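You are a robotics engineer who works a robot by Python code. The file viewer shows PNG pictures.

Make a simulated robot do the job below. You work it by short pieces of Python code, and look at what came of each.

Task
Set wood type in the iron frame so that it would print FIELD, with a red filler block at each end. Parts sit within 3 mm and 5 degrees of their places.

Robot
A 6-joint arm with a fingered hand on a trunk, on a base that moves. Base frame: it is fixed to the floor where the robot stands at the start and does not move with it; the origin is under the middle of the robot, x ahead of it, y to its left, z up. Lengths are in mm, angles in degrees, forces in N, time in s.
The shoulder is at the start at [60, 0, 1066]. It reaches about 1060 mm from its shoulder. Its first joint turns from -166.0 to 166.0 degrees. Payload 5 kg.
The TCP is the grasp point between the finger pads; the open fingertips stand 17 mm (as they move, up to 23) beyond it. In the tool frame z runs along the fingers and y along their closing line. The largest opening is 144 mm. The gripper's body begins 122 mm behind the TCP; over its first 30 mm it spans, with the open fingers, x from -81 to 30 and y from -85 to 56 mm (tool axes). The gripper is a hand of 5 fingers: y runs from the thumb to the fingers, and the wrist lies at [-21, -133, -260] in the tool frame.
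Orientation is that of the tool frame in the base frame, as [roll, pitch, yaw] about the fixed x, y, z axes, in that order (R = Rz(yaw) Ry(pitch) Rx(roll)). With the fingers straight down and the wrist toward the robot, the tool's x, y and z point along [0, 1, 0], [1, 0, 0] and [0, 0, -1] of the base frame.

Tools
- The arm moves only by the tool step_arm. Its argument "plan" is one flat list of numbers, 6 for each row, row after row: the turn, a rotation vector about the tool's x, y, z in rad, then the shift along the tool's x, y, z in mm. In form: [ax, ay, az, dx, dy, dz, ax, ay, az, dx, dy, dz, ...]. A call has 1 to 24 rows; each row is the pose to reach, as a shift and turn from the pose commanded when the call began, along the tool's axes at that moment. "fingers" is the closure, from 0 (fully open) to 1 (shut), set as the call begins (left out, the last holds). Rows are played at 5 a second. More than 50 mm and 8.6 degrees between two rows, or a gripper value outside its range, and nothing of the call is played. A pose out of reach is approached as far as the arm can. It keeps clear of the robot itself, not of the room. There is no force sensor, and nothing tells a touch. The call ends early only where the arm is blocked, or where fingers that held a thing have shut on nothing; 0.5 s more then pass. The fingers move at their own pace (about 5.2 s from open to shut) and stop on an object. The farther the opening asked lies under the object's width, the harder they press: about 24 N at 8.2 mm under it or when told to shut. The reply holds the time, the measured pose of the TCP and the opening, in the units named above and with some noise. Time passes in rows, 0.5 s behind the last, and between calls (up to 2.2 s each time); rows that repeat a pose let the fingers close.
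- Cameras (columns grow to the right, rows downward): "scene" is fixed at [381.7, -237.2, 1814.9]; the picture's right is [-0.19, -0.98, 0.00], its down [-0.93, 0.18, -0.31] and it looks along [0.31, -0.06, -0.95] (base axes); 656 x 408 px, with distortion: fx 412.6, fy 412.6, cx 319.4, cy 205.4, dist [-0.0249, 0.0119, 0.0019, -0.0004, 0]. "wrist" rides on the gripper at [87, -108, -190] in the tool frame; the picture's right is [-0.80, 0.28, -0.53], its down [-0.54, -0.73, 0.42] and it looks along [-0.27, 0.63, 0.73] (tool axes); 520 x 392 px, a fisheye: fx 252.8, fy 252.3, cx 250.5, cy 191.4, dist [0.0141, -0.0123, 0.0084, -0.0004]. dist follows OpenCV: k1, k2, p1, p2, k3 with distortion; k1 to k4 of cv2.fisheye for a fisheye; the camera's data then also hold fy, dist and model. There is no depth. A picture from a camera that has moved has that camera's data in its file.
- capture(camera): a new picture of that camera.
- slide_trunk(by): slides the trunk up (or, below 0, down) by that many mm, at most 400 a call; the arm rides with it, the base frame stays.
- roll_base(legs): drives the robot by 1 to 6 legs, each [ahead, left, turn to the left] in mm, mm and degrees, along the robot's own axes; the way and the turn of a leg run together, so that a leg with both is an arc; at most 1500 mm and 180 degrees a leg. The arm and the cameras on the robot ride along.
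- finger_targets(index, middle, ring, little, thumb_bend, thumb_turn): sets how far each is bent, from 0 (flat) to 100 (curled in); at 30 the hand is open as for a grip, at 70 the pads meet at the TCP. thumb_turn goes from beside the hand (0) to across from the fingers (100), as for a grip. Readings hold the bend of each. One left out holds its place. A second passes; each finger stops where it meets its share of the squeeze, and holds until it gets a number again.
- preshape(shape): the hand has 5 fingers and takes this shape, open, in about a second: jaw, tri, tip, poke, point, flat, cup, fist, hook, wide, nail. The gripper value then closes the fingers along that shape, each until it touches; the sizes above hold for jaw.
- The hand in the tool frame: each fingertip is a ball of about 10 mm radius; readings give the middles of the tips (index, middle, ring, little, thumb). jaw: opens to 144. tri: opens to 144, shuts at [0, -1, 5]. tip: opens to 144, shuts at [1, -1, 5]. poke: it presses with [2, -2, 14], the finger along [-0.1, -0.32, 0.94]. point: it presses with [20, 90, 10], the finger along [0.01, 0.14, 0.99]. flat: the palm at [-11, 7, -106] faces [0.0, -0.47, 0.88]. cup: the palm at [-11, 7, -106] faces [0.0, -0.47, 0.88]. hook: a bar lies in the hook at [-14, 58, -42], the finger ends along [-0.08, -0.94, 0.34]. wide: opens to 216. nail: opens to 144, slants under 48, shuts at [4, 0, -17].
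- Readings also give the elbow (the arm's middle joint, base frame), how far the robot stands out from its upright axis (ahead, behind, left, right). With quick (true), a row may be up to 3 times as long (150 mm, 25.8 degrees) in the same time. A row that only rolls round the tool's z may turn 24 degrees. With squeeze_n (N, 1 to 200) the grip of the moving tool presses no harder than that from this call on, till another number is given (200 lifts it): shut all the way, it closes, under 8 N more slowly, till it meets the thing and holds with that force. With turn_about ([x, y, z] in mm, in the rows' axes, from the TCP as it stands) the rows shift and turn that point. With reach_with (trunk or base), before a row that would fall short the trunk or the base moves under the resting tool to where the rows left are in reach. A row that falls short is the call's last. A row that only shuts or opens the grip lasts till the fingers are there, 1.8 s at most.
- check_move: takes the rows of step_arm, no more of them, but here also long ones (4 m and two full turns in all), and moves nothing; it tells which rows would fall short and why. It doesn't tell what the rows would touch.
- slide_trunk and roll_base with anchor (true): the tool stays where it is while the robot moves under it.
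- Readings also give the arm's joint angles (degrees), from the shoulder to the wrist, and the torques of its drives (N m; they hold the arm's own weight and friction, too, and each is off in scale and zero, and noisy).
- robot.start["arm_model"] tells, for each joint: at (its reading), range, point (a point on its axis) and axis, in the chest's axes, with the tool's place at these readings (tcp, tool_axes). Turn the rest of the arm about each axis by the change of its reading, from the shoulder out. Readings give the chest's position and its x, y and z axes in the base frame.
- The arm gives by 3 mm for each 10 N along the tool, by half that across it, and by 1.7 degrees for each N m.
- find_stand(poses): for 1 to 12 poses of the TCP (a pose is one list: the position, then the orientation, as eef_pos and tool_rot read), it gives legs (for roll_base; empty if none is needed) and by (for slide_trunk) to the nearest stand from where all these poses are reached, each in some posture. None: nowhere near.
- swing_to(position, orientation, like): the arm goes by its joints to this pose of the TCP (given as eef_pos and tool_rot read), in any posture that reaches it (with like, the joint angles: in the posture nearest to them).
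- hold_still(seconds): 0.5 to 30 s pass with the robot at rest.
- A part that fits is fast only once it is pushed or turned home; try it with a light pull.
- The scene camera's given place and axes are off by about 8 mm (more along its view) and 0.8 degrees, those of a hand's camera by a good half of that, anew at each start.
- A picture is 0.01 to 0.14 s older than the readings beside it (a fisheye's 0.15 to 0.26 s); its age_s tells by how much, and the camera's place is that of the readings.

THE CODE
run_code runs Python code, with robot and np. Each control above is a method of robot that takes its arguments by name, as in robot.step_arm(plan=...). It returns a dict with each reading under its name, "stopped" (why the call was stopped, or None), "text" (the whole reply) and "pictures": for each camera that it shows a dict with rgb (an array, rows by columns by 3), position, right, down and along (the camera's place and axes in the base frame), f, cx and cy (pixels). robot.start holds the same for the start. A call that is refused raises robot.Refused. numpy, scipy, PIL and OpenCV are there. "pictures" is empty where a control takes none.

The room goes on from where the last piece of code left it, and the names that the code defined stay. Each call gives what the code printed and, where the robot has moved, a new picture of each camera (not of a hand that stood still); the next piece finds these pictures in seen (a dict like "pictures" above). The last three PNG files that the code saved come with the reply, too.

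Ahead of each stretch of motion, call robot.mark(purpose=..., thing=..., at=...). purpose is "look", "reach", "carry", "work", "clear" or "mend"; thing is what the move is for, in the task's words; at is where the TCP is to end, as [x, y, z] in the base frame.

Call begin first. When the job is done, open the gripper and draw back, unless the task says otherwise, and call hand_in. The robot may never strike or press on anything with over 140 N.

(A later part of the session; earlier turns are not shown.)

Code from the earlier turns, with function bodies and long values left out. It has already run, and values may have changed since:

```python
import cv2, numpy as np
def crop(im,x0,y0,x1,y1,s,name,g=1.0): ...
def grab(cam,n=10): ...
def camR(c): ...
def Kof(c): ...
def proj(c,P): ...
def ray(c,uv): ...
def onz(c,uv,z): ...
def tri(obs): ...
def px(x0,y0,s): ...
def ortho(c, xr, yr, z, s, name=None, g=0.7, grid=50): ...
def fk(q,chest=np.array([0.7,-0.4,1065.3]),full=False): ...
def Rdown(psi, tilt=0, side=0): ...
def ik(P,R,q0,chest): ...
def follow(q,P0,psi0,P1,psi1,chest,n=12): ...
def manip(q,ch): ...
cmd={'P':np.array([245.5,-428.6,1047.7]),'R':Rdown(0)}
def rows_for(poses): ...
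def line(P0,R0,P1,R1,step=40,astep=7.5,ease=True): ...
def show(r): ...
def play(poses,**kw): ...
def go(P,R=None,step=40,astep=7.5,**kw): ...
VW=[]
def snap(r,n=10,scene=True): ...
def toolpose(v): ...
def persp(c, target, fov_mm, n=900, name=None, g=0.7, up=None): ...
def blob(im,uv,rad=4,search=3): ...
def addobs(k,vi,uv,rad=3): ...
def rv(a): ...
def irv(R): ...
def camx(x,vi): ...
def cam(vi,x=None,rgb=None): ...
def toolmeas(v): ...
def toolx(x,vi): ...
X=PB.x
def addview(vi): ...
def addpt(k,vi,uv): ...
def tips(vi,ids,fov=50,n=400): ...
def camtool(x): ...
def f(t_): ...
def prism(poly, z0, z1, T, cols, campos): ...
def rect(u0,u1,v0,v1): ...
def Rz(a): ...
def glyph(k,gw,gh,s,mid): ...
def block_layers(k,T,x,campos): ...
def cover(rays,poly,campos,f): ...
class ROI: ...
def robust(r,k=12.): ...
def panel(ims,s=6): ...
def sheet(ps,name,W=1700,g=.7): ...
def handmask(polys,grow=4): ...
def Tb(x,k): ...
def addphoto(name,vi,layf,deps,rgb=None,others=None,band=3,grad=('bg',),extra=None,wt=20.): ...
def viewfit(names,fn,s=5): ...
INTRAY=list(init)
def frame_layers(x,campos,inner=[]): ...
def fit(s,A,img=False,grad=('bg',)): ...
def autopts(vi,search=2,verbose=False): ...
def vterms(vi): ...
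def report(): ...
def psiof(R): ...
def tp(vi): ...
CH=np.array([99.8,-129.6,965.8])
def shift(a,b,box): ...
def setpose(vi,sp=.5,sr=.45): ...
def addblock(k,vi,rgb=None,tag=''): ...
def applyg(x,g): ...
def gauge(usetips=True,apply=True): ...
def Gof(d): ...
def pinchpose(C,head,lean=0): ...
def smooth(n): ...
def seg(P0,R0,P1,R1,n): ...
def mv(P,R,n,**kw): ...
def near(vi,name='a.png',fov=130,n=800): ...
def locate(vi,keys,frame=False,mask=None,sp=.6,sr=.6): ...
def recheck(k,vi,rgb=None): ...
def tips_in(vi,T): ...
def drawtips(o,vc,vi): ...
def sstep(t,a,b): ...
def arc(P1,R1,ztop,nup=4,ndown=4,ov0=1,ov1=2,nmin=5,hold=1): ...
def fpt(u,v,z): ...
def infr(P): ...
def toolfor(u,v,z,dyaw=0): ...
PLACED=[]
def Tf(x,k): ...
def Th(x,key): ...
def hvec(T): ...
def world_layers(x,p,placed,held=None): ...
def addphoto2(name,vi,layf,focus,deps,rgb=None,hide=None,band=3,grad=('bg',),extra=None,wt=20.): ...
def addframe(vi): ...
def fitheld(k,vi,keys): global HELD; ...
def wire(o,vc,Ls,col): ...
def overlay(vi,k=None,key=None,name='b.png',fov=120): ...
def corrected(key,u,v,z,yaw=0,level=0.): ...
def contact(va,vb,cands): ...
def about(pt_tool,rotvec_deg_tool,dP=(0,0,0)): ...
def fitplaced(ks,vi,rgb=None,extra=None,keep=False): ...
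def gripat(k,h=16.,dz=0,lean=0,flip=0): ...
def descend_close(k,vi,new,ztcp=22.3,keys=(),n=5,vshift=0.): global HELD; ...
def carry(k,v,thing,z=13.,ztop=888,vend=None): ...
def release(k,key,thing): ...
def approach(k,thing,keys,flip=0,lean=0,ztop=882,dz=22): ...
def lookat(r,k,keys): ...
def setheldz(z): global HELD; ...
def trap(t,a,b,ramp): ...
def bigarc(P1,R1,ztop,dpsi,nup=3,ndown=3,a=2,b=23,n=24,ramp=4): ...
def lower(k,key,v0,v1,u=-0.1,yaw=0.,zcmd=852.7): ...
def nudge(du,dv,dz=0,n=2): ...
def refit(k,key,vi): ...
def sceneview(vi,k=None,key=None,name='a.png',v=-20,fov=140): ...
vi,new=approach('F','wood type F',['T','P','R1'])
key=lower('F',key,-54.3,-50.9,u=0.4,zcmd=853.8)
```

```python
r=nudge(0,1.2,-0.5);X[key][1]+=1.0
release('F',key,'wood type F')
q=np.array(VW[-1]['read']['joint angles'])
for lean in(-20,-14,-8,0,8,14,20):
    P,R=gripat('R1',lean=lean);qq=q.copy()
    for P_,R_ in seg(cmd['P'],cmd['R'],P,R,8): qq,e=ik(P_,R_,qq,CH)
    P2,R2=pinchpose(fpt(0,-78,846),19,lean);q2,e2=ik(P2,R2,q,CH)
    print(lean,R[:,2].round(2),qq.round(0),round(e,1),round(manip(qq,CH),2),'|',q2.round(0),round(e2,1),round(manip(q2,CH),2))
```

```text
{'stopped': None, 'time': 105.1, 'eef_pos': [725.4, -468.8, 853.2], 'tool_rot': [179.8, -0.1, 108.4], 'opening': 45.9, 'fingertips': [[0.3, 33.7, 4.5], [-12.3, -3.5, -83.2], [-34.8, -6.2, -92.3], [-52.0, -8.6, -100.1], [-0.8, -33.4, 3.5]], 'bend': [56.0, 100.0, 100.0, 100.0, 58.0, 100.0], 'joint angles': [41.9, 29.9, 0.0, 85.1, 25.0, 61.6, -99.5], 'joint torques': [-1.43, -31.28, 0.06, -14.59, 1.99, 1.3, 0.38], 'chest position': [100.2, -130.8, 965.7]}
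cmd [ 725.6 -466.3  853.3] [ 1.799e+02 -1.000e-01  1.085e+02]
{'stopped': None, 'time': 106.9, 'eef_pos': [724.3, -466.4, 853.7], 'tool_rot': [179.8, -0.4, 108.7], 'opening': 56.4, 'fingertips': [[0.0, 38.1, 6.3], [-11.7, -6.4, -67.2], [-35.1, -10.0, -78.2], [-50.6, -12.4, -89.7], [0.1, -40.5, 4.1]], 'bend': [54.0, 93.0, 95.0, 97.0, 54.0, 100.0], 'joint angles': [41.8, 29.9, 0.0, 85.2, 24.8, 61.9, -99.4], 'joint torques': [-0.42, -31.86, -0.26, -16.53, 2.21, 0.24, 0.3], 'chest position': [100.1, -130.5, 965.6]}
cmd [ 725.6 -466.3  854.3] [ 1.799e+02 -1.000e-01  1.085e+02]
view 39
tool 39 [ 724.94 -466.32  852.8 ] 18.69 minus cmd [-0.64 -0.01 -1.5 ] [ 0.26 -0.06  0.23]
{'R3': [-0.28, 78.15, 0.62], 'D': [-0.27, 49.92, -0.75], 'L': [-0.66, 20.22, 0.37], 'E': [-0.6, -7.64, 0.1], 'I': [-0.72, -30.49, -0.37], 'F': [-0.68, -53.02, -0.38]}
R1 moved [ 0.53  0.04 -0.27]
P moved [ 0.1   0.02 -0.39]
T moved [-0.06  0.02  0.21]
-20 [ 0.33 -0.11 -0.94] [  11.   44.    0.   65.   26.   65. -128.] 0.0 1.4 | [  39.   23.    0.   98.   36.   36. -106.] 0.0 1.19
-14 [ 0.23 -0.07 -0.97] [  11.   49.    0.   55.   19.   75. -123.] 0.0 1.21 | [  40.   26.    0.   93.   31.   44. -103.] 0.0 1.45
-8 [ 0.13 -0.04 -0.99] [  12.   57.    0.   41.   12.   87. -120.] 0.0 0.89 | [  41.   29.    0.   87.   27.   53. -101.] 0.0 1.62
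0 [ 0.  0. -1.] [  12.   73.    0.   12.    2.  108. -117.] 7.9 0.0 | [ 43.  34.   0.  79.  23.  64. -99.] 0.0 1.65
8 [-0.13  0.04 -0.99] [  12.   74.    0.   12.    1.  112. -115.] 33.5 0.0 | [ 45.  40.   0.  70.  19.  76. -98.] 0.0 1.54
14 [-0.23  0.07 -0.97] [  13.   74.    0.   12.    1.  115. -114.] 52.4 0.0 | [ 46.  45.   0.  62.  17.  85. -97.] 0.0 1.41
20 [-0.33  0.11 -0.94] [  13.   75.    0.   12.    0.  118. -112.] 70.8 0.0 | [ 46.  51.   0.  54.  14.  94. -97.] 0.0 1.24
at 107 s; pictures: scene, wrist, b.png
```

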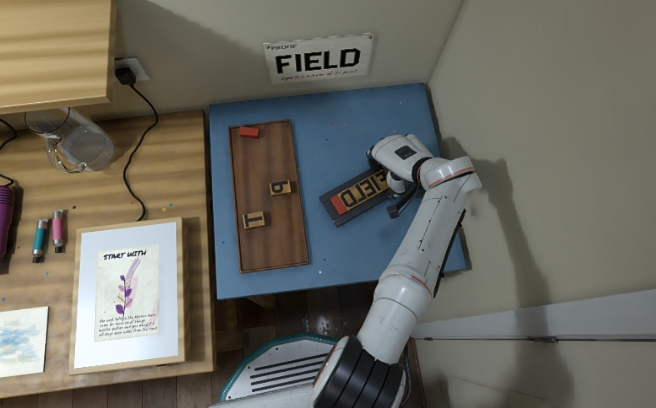

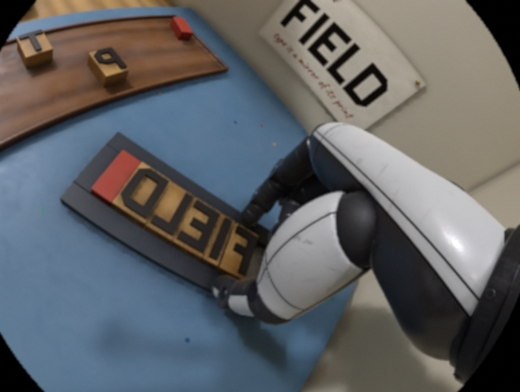

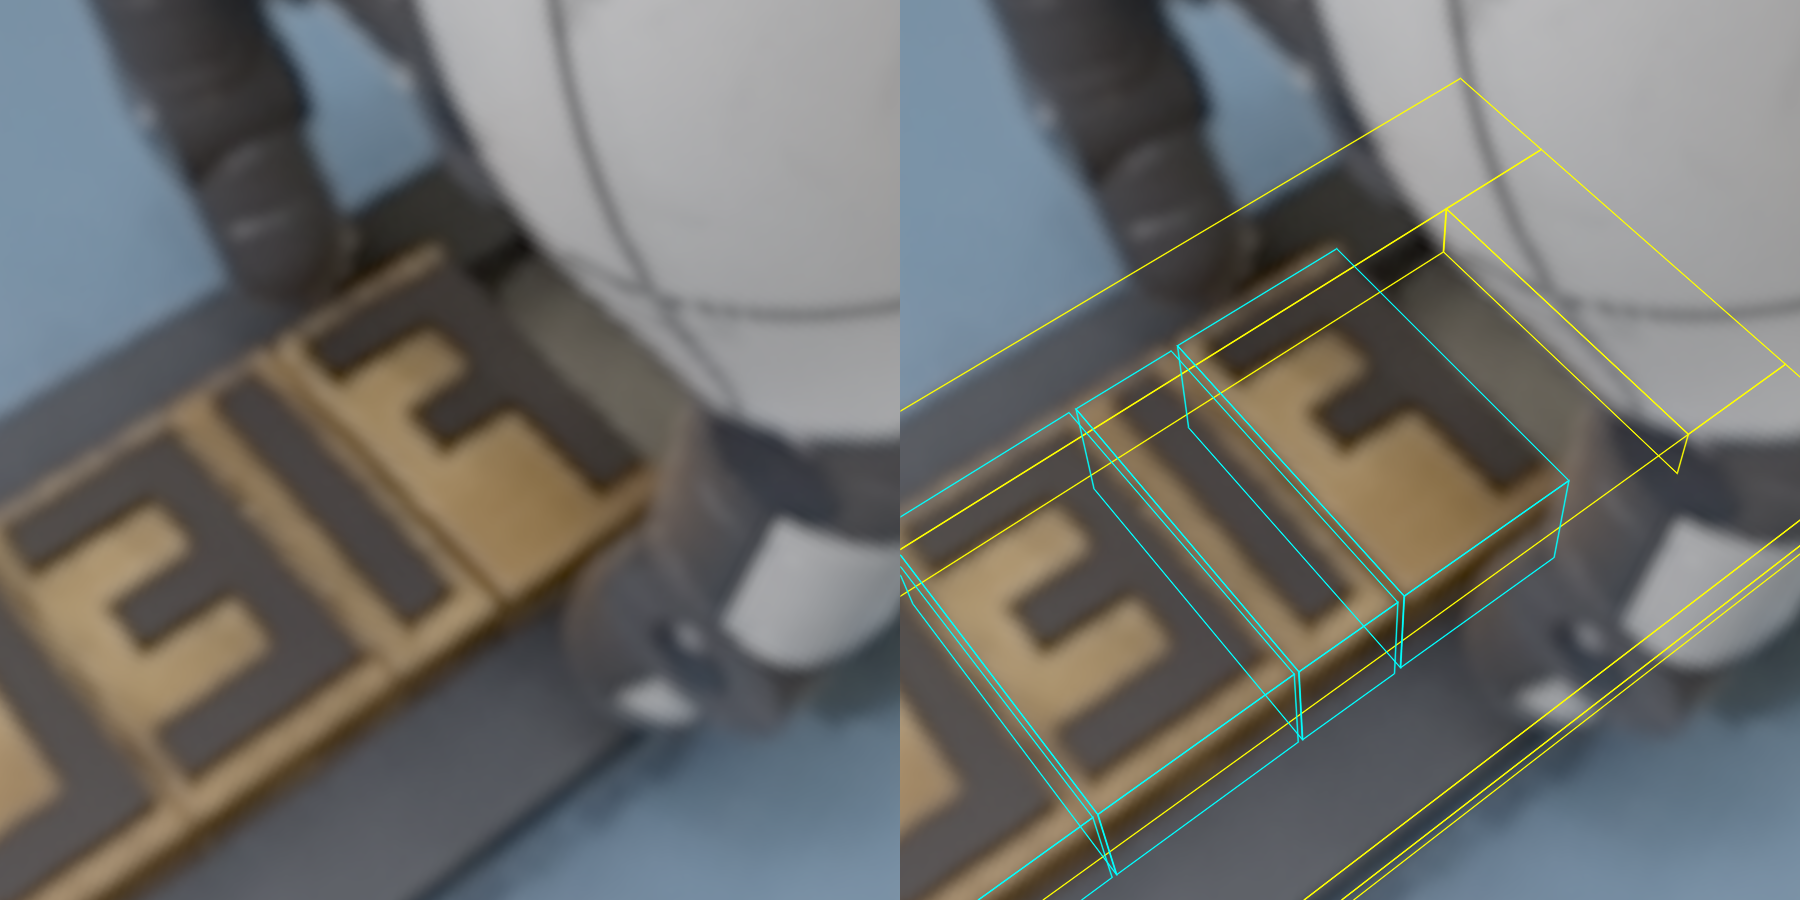

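```python
P,R=gripat('R1',dz=19,lean=-10)
ps=arc(P,R,878,nup=3,ndown=3,hold=1)
ck=robot.check_move(plan=rows_for(ps))['text'];print(ck)
hp=np.array([[-82,62,-75],[-60,75,-70],[-30,85,-65],[10,91,-55],[-82,20,-50],[-82,0,-130]])
print('wall clearance',min((1030+0.0817*((P_+hp@R_.T)[:,1]+238)-(P_+hp@R_.T)[:,0]).min() for P_,R_ in ps))
assert ck.startswith('every row')
robot.mark(purpose='reach',thing='red filler block',at=gripat('R1',h=14.3,lean=-10)[0].round(1).tolist())
r=play(ps)
vi,new=lookat(r,'R1',['T','P'])
fitplaced(PLACED,'S',rgb=VW[vi]['scene']['rgb']);sceneview(vi,name='b.png')
```

```text
every row is in reach
fingertips at the last pose, as now bent (base frame): [[942.0, -119.0, 861.0], [927.0, -160.0, 935.0], [945.0, -171.0, 950.0], [958.0, -177.0, 963.0], [917.0, -192.0, 863.0]]
wall clearance 26.1044061050776
{'stopped': None, 'time': 110.5, 'eef_pos': [928.7, -152.4, 866.0], 'tool_rot': [179.9, 9.8, 161.4], 'opening': 56.4, 'fingertips': [[0.0, 38.1, 6.3], [-11.7, -6.4, -67.2], [-35.1, -10.0, -78.2], [-51.8, -11.7, -87.1], [0.1, -40.5, 4.1]], 'bend': [54.0, 93.0, 95.0, 96.0, 54.0, 100.0], 'joint angles': [11.4, 53.0, 0.0, 45.2, 13.5, 84.5, -119.8], 'joint torques': [-0.02, -39.13, -0.16, -17.08, 2.66, 0.55, 0.25], 'chest position': [101.4, -130.5, 965.2]}
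cmd [ 930.  -154.1  867. ] [179.9  10.  161.6]
view 40
tool 40 [ 929.52 -153.39  867.09] 71.25 minus cmd [-0.46  0.74  0.08] [-0.61  0.22 -0.31]
R1 moved [ 0.5   0.13 -0.27]
[[38.5, 0.3, 34.7], [-40.1, 1.5, 37.6]]
{'R3': [-0.04, 78.19, 0.89], 'D': [-0.03, 50.3, -0.2], 'L': [-0.5, 20.32, 0.83], 'E': [-0.38, -7.63, -0.19], 'I': [-0.34, -30.25, -0.27], 'F': [-0.53, -53.06, 0.01]}
at 111 s; pictures: scene, wrist, a.png, b.png
```

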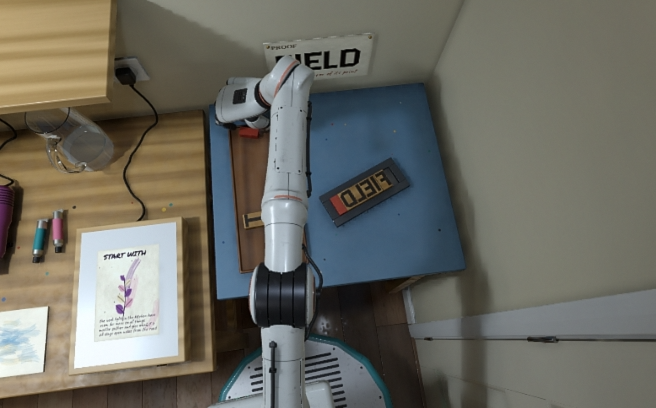

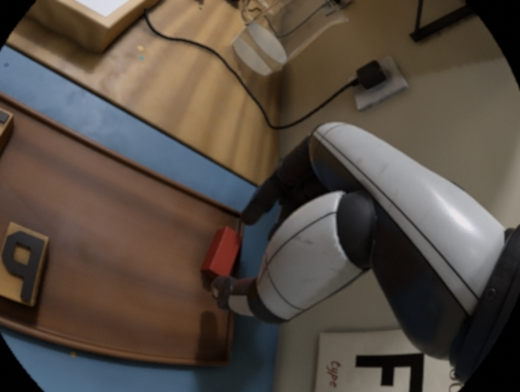

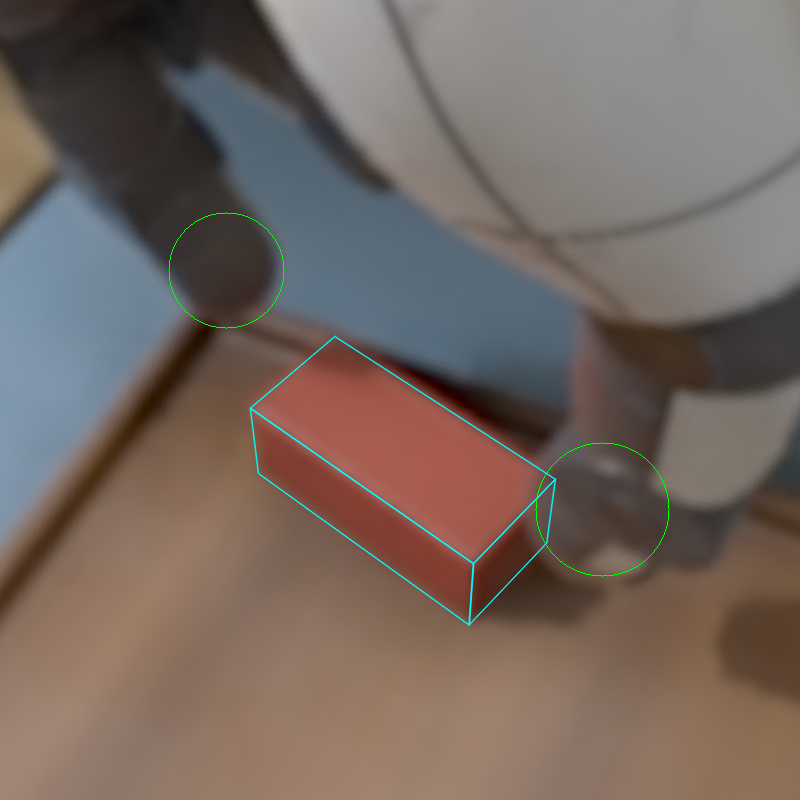

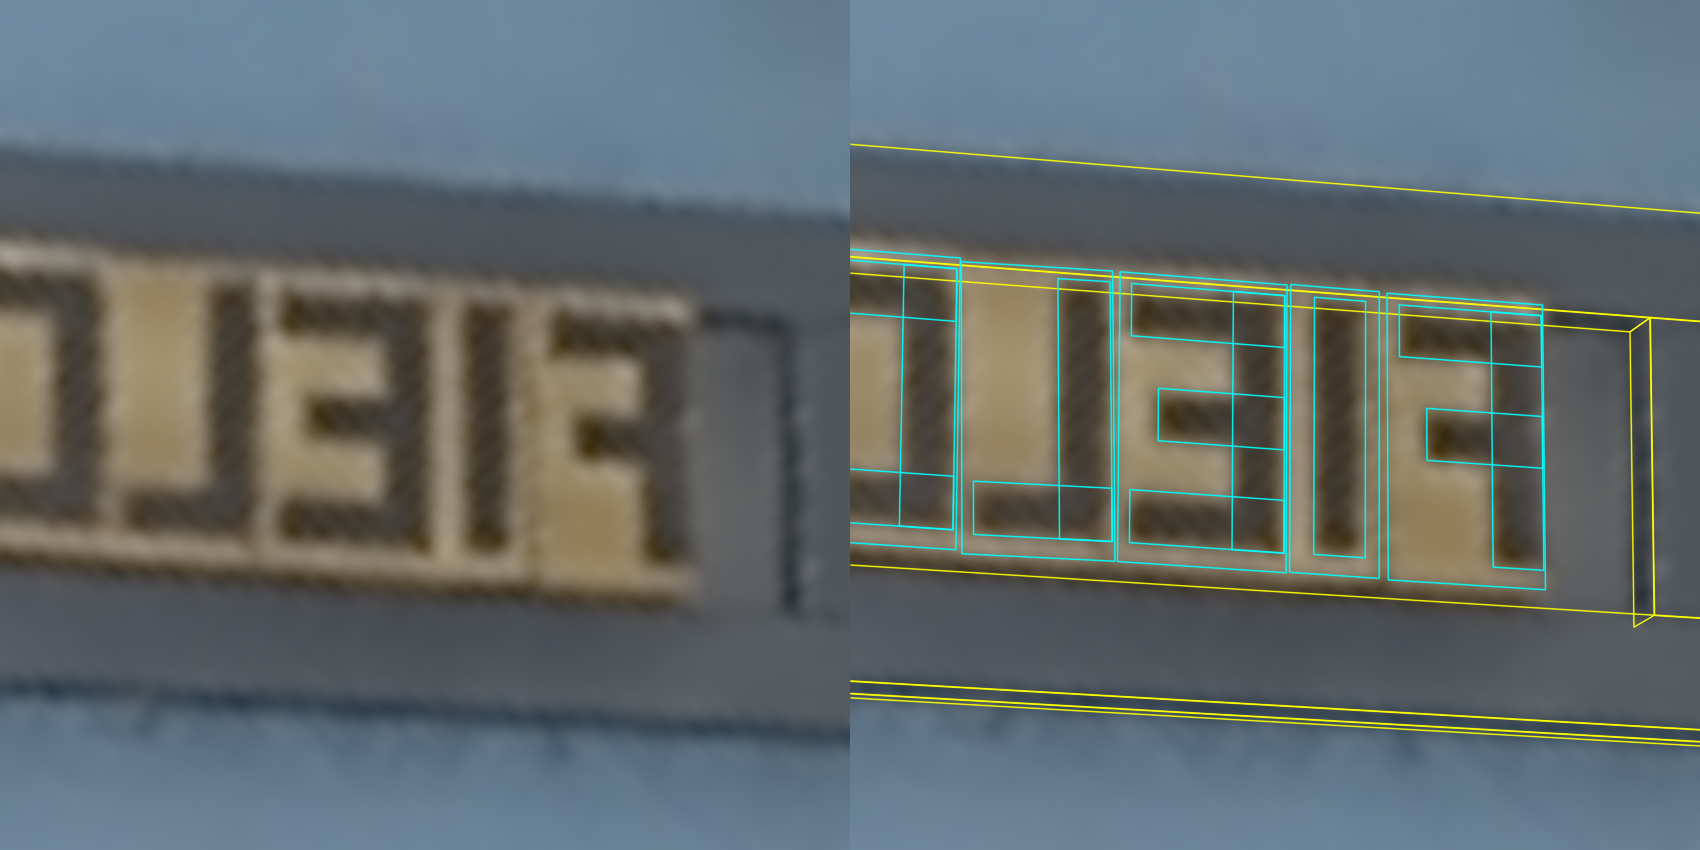

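```python
descend_close('R1',vi,new,ztcp=20.8,keys=['P'])
```

```text
{'stopped': None, 'time': 111.9, 'eef_pos': [928.9, -151.8, 843.3], 'tool_rot': [179.8, 9.8, 161.4], 'opening': 56.4, 'fingertips': [[0.0, 38.1, 6.3], [-11.7, -6.4, -67.2], [-35.1, -10.0, -78.2], [-51.8, -11.7, -87.1], [0.1, -40.5, 4.1]], 'bend': [54.0, 93.0, 95.0, 96.0, 54.0, 100.0], 'joint angles': [11.4, 53.6, 0.0, 47.0, 15.0, 82.1, -120.5], 'joint torques': [-0.39, -39.51, -0.12, -17.29, 2.58, 0.45, 0.3], 'chest position': [101.4, -130.4, 965.2]}
cmd [ 931.  -154.   846.4] [179.9  10.  161.6]
{'stopped': None, 'time': 113.2, 'eef_pos': [928.9, -151.9, 843.5], 'tool_rot': [179.8, 9.8, 161.4], 'opening': 46.8, 'fingertips': [[-0.3, 33.3, 4.9], [-11.1, -6.8, -76.0], [-34.5, -10.4, -86.8], [-50.6, -10.4, -94.4], [0.1, -34.6, 4.2]], 'bend': [57.0, 97.0, 99.0, 100.0, 57.0, 100.0], 'joint angles': [11.4, 53.6, 0.0, 47.1, 15.0, 82.1, -120.5], 'joint torques': [-0.29, -39.09, -0.11, -17.46, 2.59, 0.57, 0.27], 'chest position': [101.3, -130.5, 965.2]}
cmd [ 931.  -154.   846.4] [179.9  10.  161.6]
view 41
tool 41 [ 930.42 -153.73  844.61] 70.86 minus cmd [-0.54  0.3  -1.82] [-0.27  0.71 -0.71]
R1 moved [ 0.98  0.52 -0.14]
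[[33.1, -0.6, 13.8], [-34.8, 1.1, 14.9]]
[ 2.    0.27 18.73]
at 113 s; pictures: scene, wrist, a.png
```

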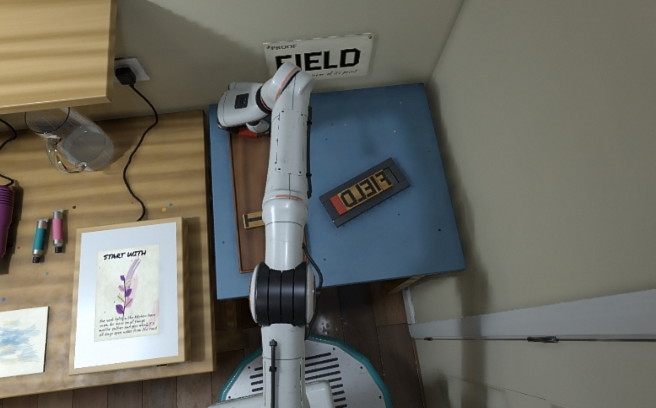

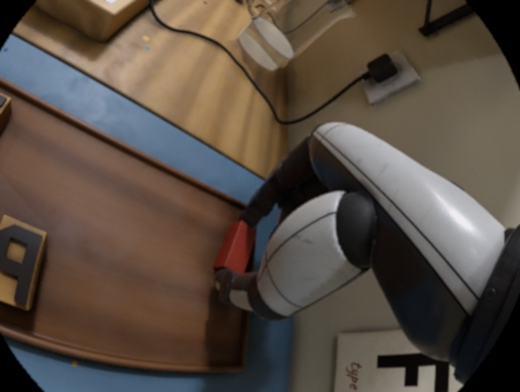

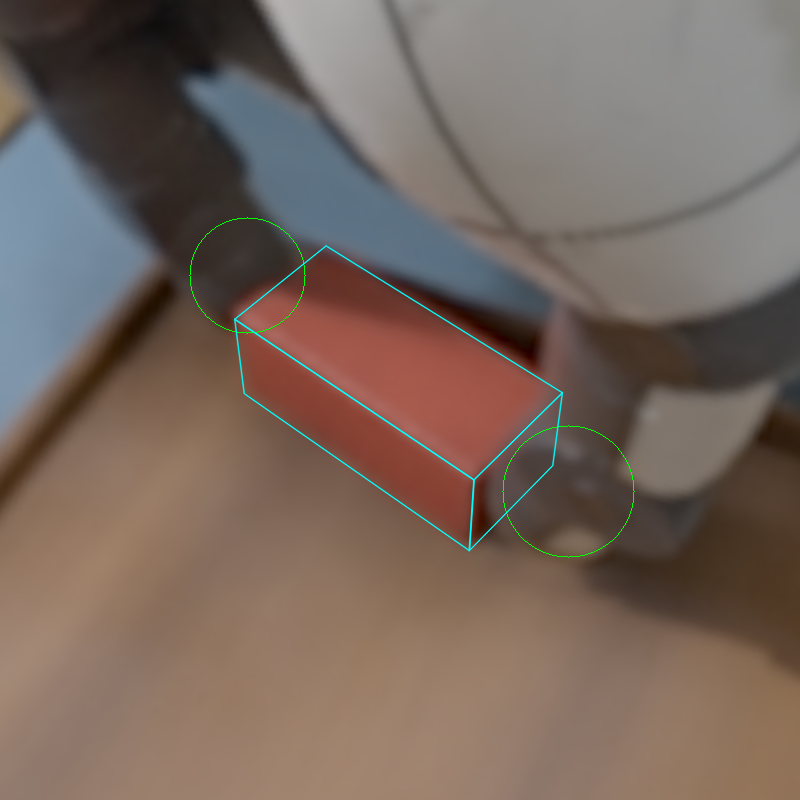

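```python
key=carry('R1',-81.5,'red filler block',z=15,ztop=884,vend=-78)
sceneview(len(VW)-1,'R1',key,v=-60)
```

```text
21
{'stopped': None, 'time': 117.5, 'eef_pos': [737.0, -495.9, 858.0], 'tool_rot': [-179.5, 9.4, 108.4], 'opening': 46.8, 'fingertips': [[-0.3, 33.3, 4.9], [-11.9, -2.7, -84.4], [-34.5, -6.6, -92.7], [-52.2, -7.8, -99.8], [0.1, -34.6, 4.2]], 'bend': [57.0, 100.0, 100.0, 100.0, 57.0, 100.0], 'joint angles': [40.7, 28.1, 0.0, 87.0, 25.7, 51.7, -99.6], 'joint torques': [-0.45, -31.84, -0.17, -17.27, 2.03, -0.31, 0.27], 'chest position': [99.0, -130.6, 965.4]}
cmd [ 737.4 -495.1  858.9] [-179.6    9.4  108. ]
view 42
tool 42 [ 737.12 -495.13  859.21] 18.41 minus cmd [-0.3  -0.07  0.33] [0.07 0.04 0.45]
held u,v,z,yaw,roll,pitch: before [ 5.000e-01 -8.144e+01  1.532e+01  4.500e-01  8.000e-02  2.000e-02] fit [ 5.100e-01 -8.250e+01  1.532e+01 -8.000e-02 -3.540e+00 -3.600e-01] in tool [ 0.96  0.29 18.9 ]
at 118 s; pictures: scene, wrist, b.png, a.png
```

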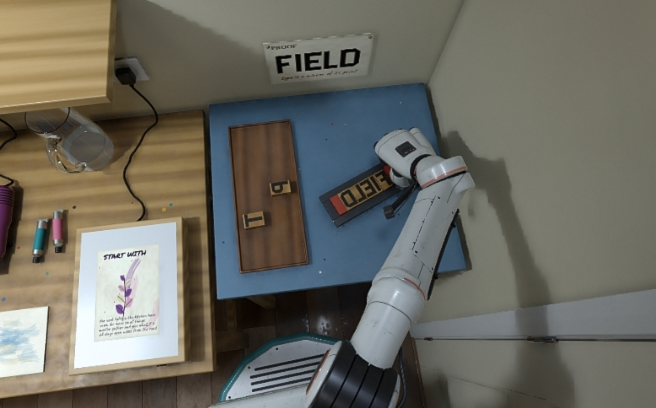

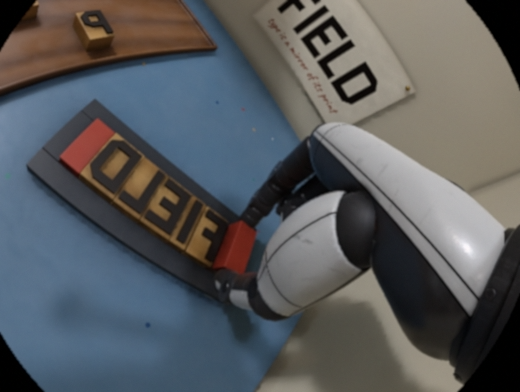

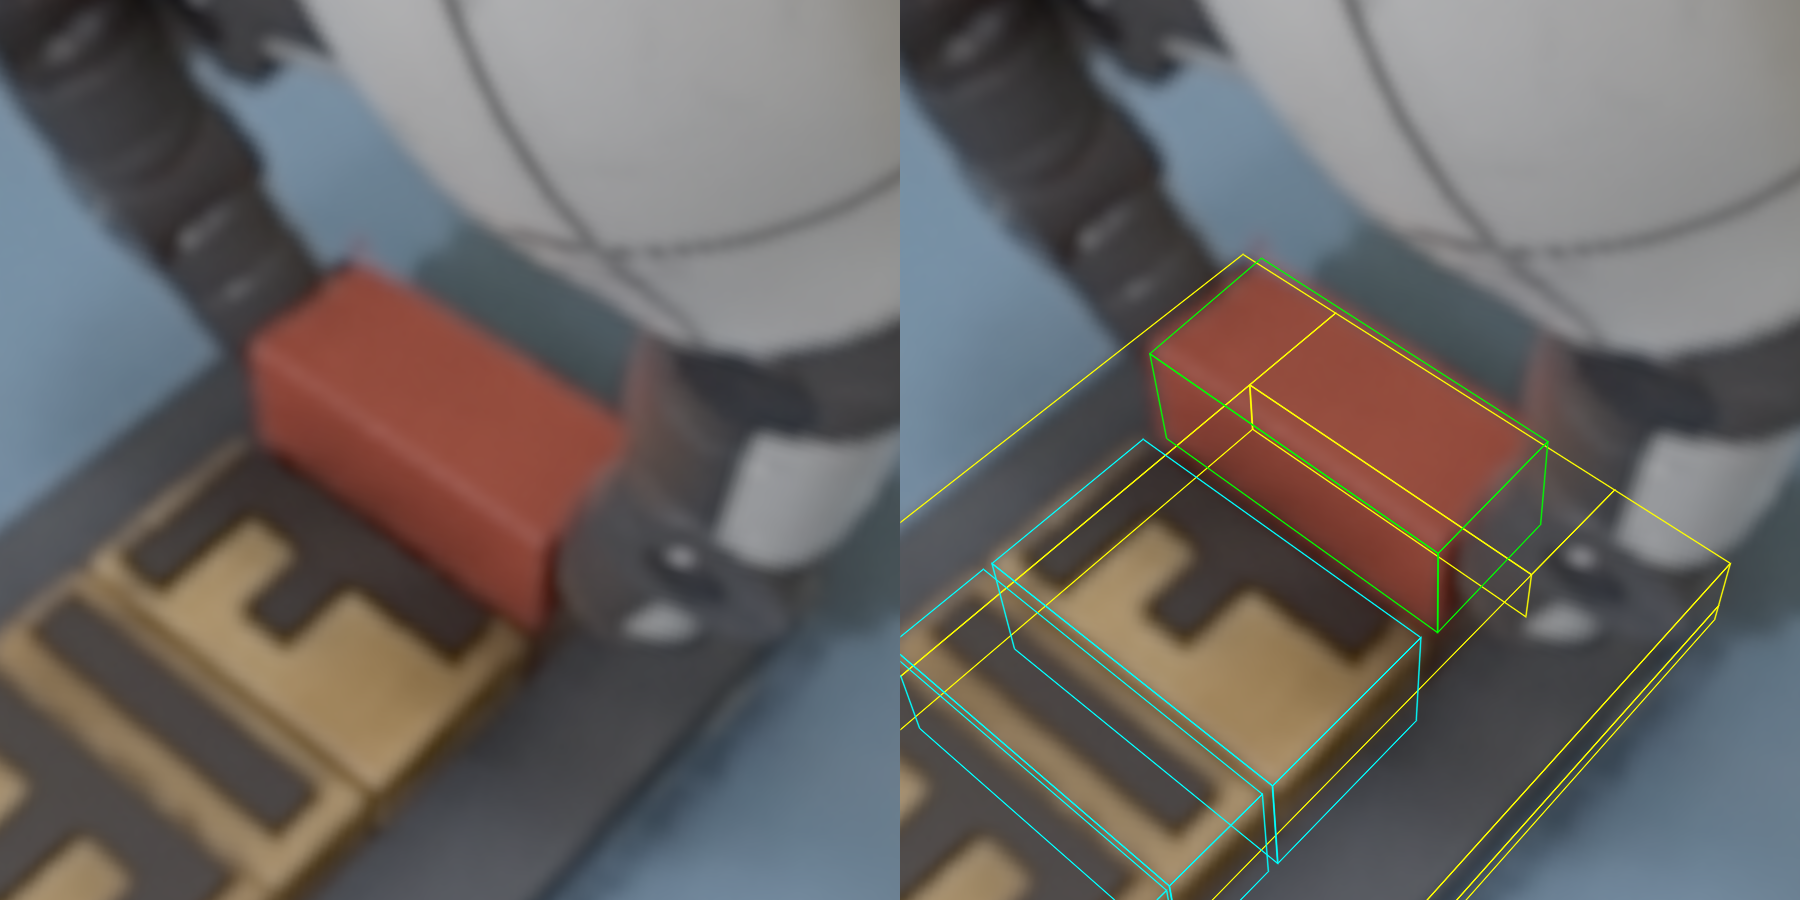

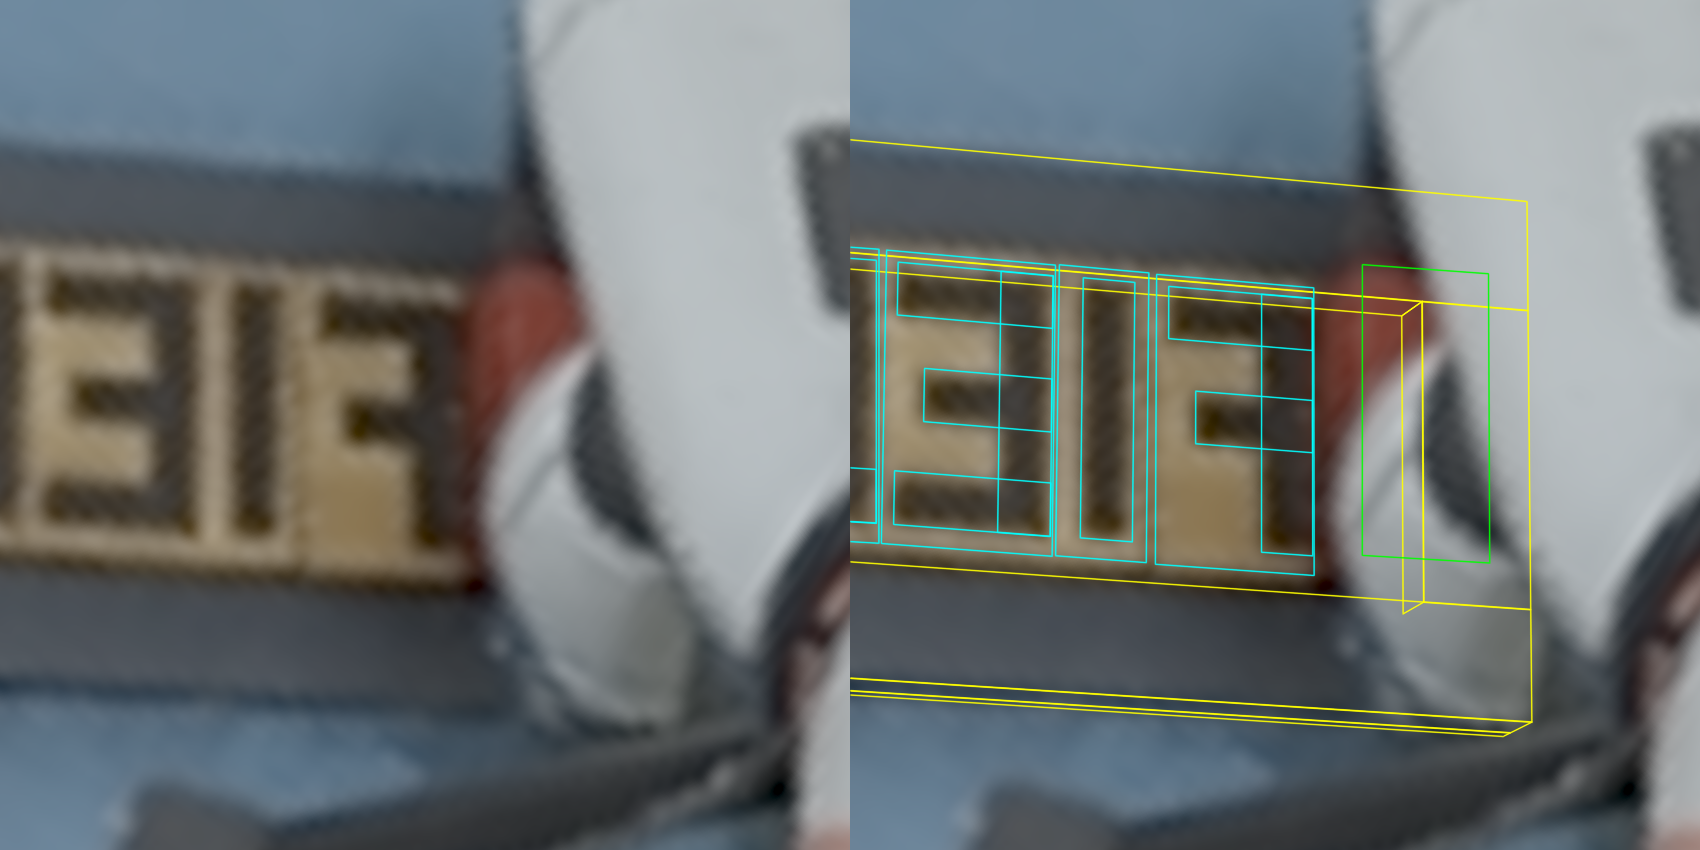

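```python
X[key]=np.array([0.5,-81.5,15.3,0.15,-0.3,-0.2]);P_,R_=toolx(X,42);T=Th(X,key);HELD=(R_.T@T[0],R_.T@(T[1]-P_));HELD0=HELD
P0=cmd['P'];P1,R1=corrected(key,0.1,-76.0,11.8,0.0)
r=play([(P0+(P1-P0)*[sstep(t,0,4),sstep(t,0,4),sstep(t,0,3)],R1) for t in range(1,6)])
snap(r);vi=len(VW)-1
key=fitheld('R1',vi,INTRAY);contact(42,vi,[np.array(q_) for q_ in([0,-32,16],[11,0,12],[0,25,20])]);overlay(vi,'R1',key);sceneview(vi,'R1',key,v=-60)
```

```text
{'stopped': None, 'time': 118.8, 'eef_pos': [734.1, -491.2, 853.9], 'tool_rot': [-179.4, 9.5, 107.9], 'opening': 46.8, 'fingertips': [[-0.3, 33.3, 4.9], [-11.9, -2.7, -84.4], [-34.5, -6.6, -92.7], [-52.2, -7.8, -99.8], [0.1, -34.6, 4.2]], 'bend': [57.0, 100.0, 100.0, 100.0, 57.0, 100.0], 'joint angles': [40.5, 27.5, 0.0, 88.4, 26.3, 50.5, -99.3], 'joint torques': [-0.62, -30.22, -0.19, -16.78, 1.88, 0.23, 0.38], 'chest position': [99.0, -130.6, 965.4]}
cmd [ 735.2 -490.   855.4] [-179.6    9.4  107.9]
view 43
tool 43 [ 734.93 -490.94  853.56] 17.91 minus cmd [-0.32 -0.95 -1.83] [-0.    0.01  0.09]
held u,v,z,yaw,roll,pitch: before [ -0.21 -76.86   9.65  -0.36  -0.39  -0.21] fit [-2.700e-01 -7.742e+01  9.730e+00  6.000e-02 -3.300e-01  1.600e-01] in tool [ 1.38  0.22 18.77]
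[  0 -32  16] [ 1.5 -1.3  0.7] [ 0.1 -1.9  2.1  0.6 -1.2  0.6] 10.1
[11  0 12] [ 1.5 -1.5  0.4] [-0.5 -2.1  2.   0.5 -0.4 -0.9] 10.1
[ 0 25 20] [ 1.5 -1.5  0.4] [-0.6 -2.1  2.   0.4 -0.3 -1.6] 11.6
at 119 s; pictures: scene, wrist, b.png, a.png
```

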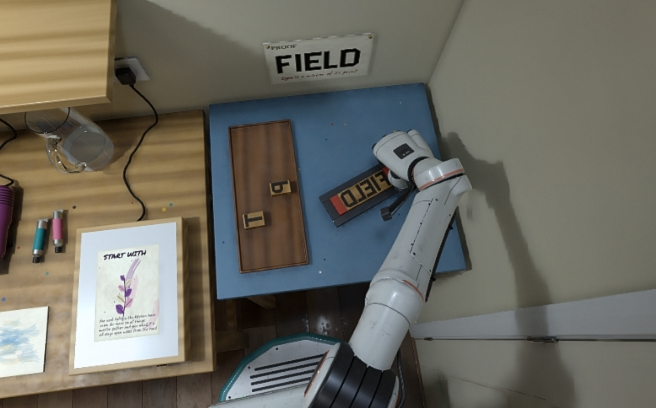

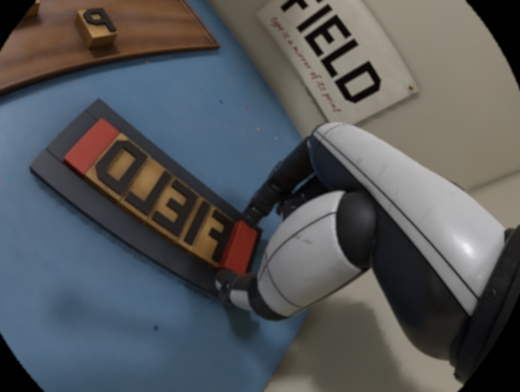

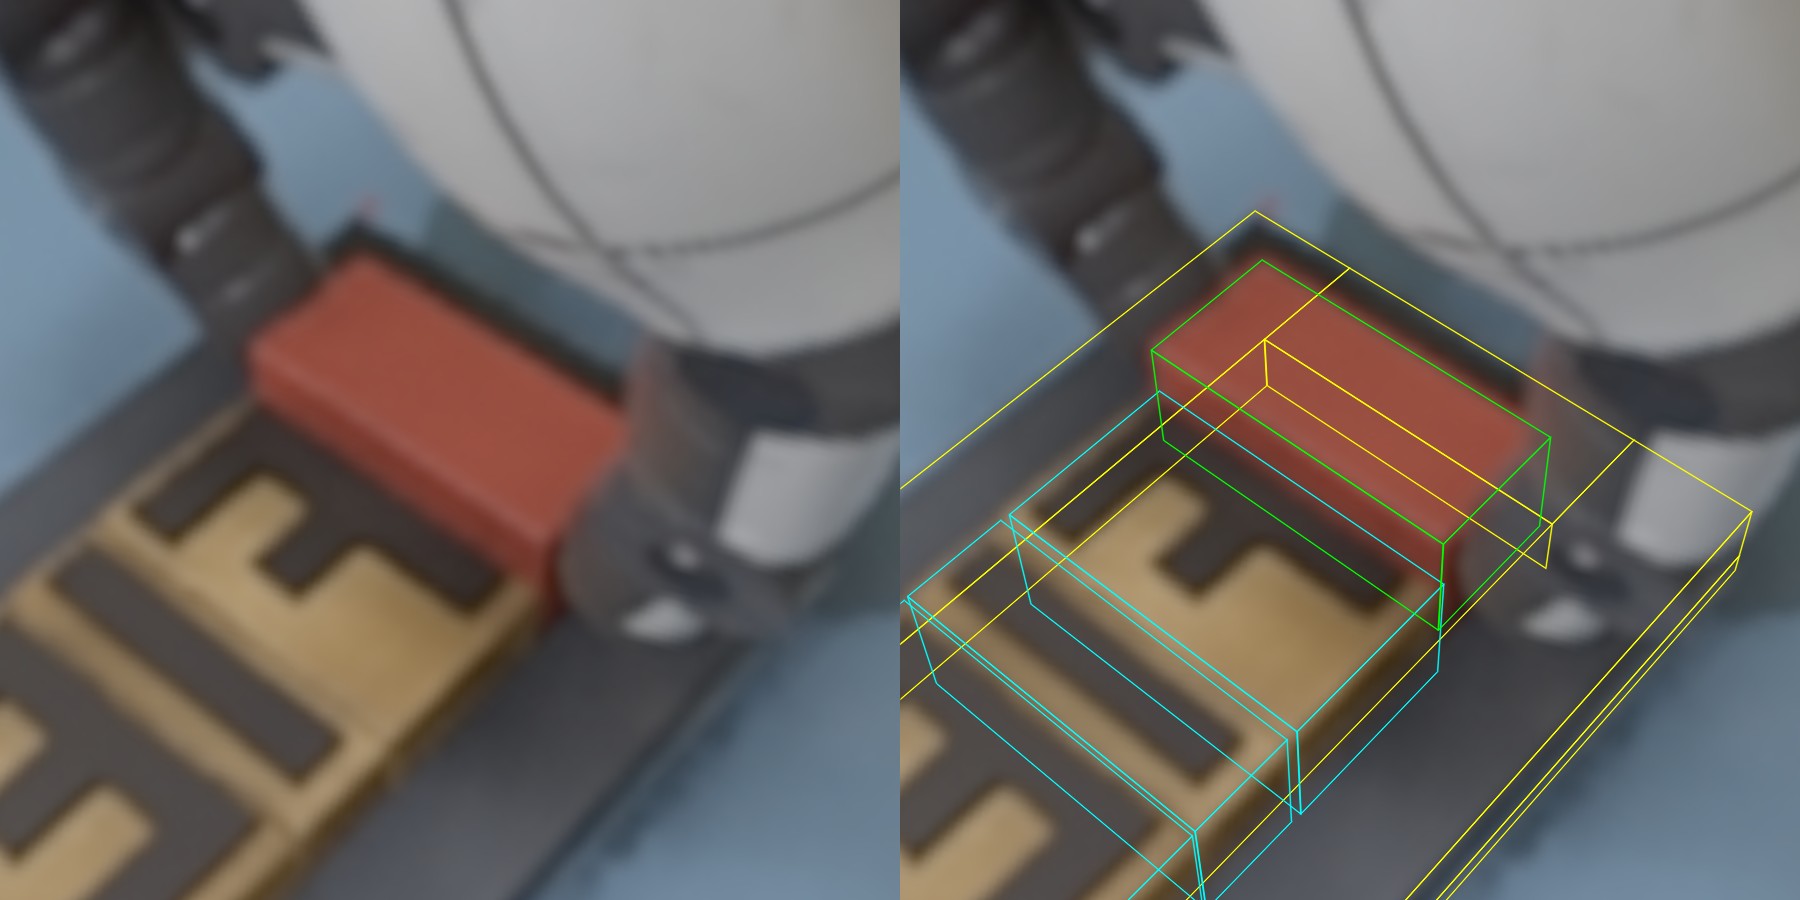

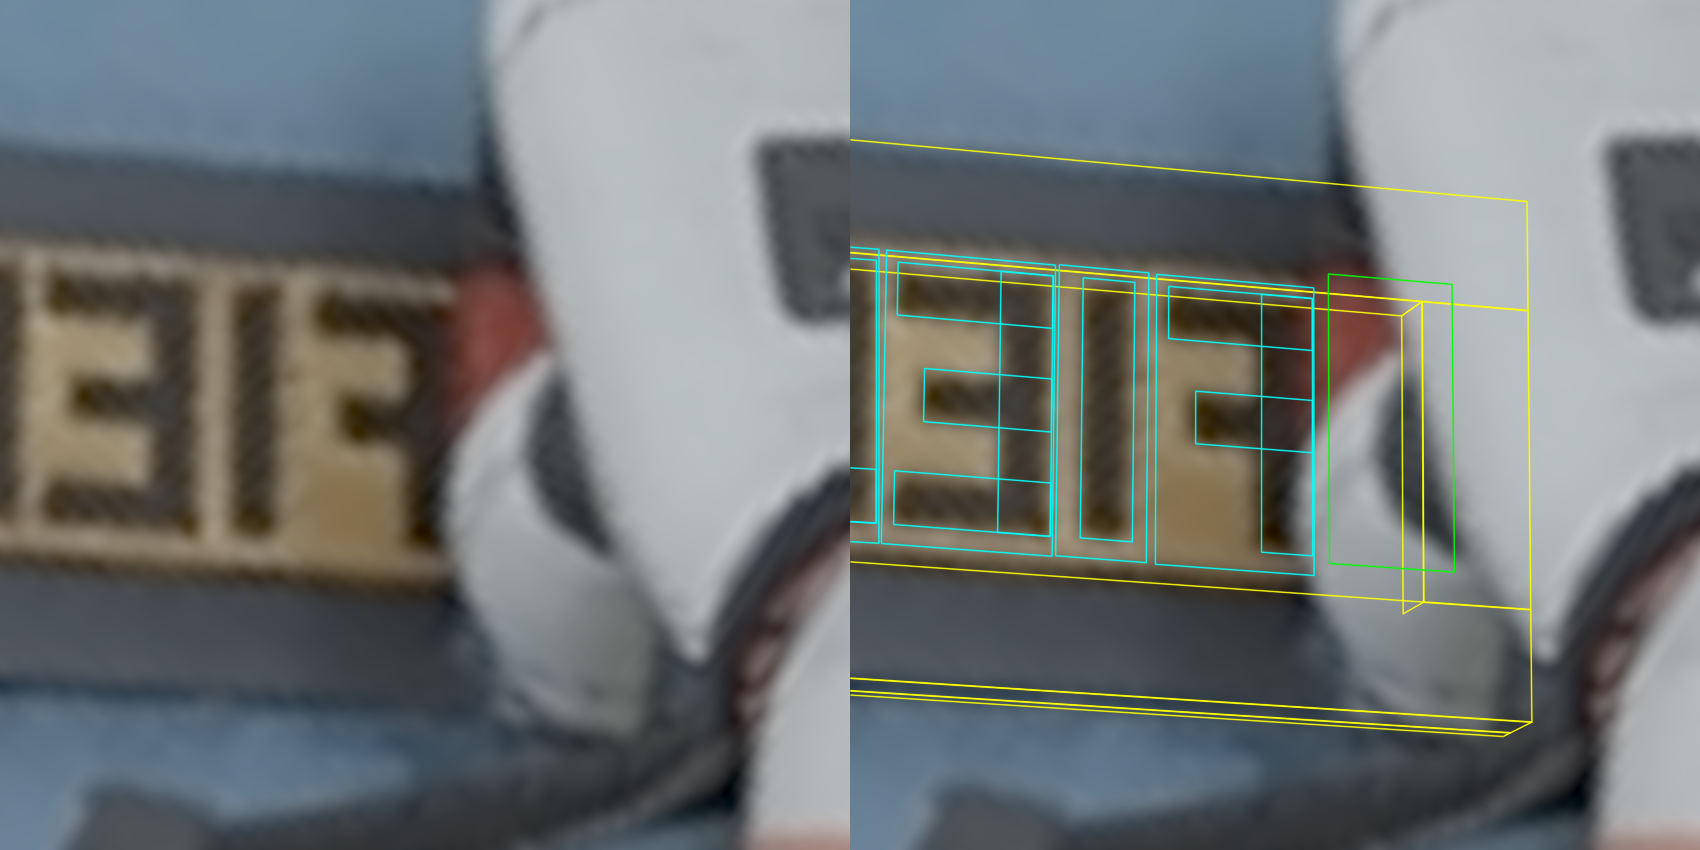

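```python
r=nudge(0.2,0,-2.9,3)
snap(r);vi=len(VW)-1
key=fitheld('R1',vi,INTRAY);contact(43,vi,[np.array(q_) for q_ in([0,-32,16],[-11,0,18],[0,25,20])]);overlay(vi,'R1',key)
```

```text
{'stopped': None, 'time': 119.5, 'eef_pos': [734.8, -491.4, 852.1], 'tool_rot': [-179.4, 9.5, 107.9], 'opening': 46.8, 'fingertips': [[-0.3, 33.3, 4.9], [-11.9, -2.7, -84.4], [-34.5, -6.6, -92.7], [-52.2, -7.8, -99.8], [-0.8, -33.3, 4.3]], 'bend': [57.0, 100.0, 100.0, 100.0, 57.0, 100.0], 'joint angles': [40.4, 27.6, 0.0, 88.5, 26.5, 50.2, -99.4], 'joint torques': [-1.21, -29.79, -0.15, -15.97, 1.98, 0.08, 0.33], 'chest position': [98.9, -130.6, 965.5]}
cmd [ 735.4 -489.9  852.5] [-179.6    9.4  107.9]
view 44
tool 44 [ 735.06 -490.58  852.31] 17.92 minus cmd [-0.38 -0.65 -0.17] [0.03 0.05 0.1 ]
held u,v,z,yaw,roll,pitch: before [-4.00e-02 -7.71e+01  8.49e+00  7.00e-02 -2.80e-01  1.90e-01] fit [ -0.12 -77.26   8.51   0.47  -0.12   0.31] in tool [ 1.22  0.14 18.78]
[  0 -32  16] [-1.6  0.3  2.1] [ 0.5  1.5 -1.4 -0.2  0.2  0.5] 5.0
[-11   0  18] [-1.7  0.3  2. ] [ 0.4  1.5 -1.5 -0.3  0.2  0.7] 5.5
[ 0 25 20] [-1.7  0.2  2. ] [ 0.3  1.5 -1.5 -0.4  0.2  1.2] 6.2
at 120 s; pictures: scene, wrist, b.png
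```

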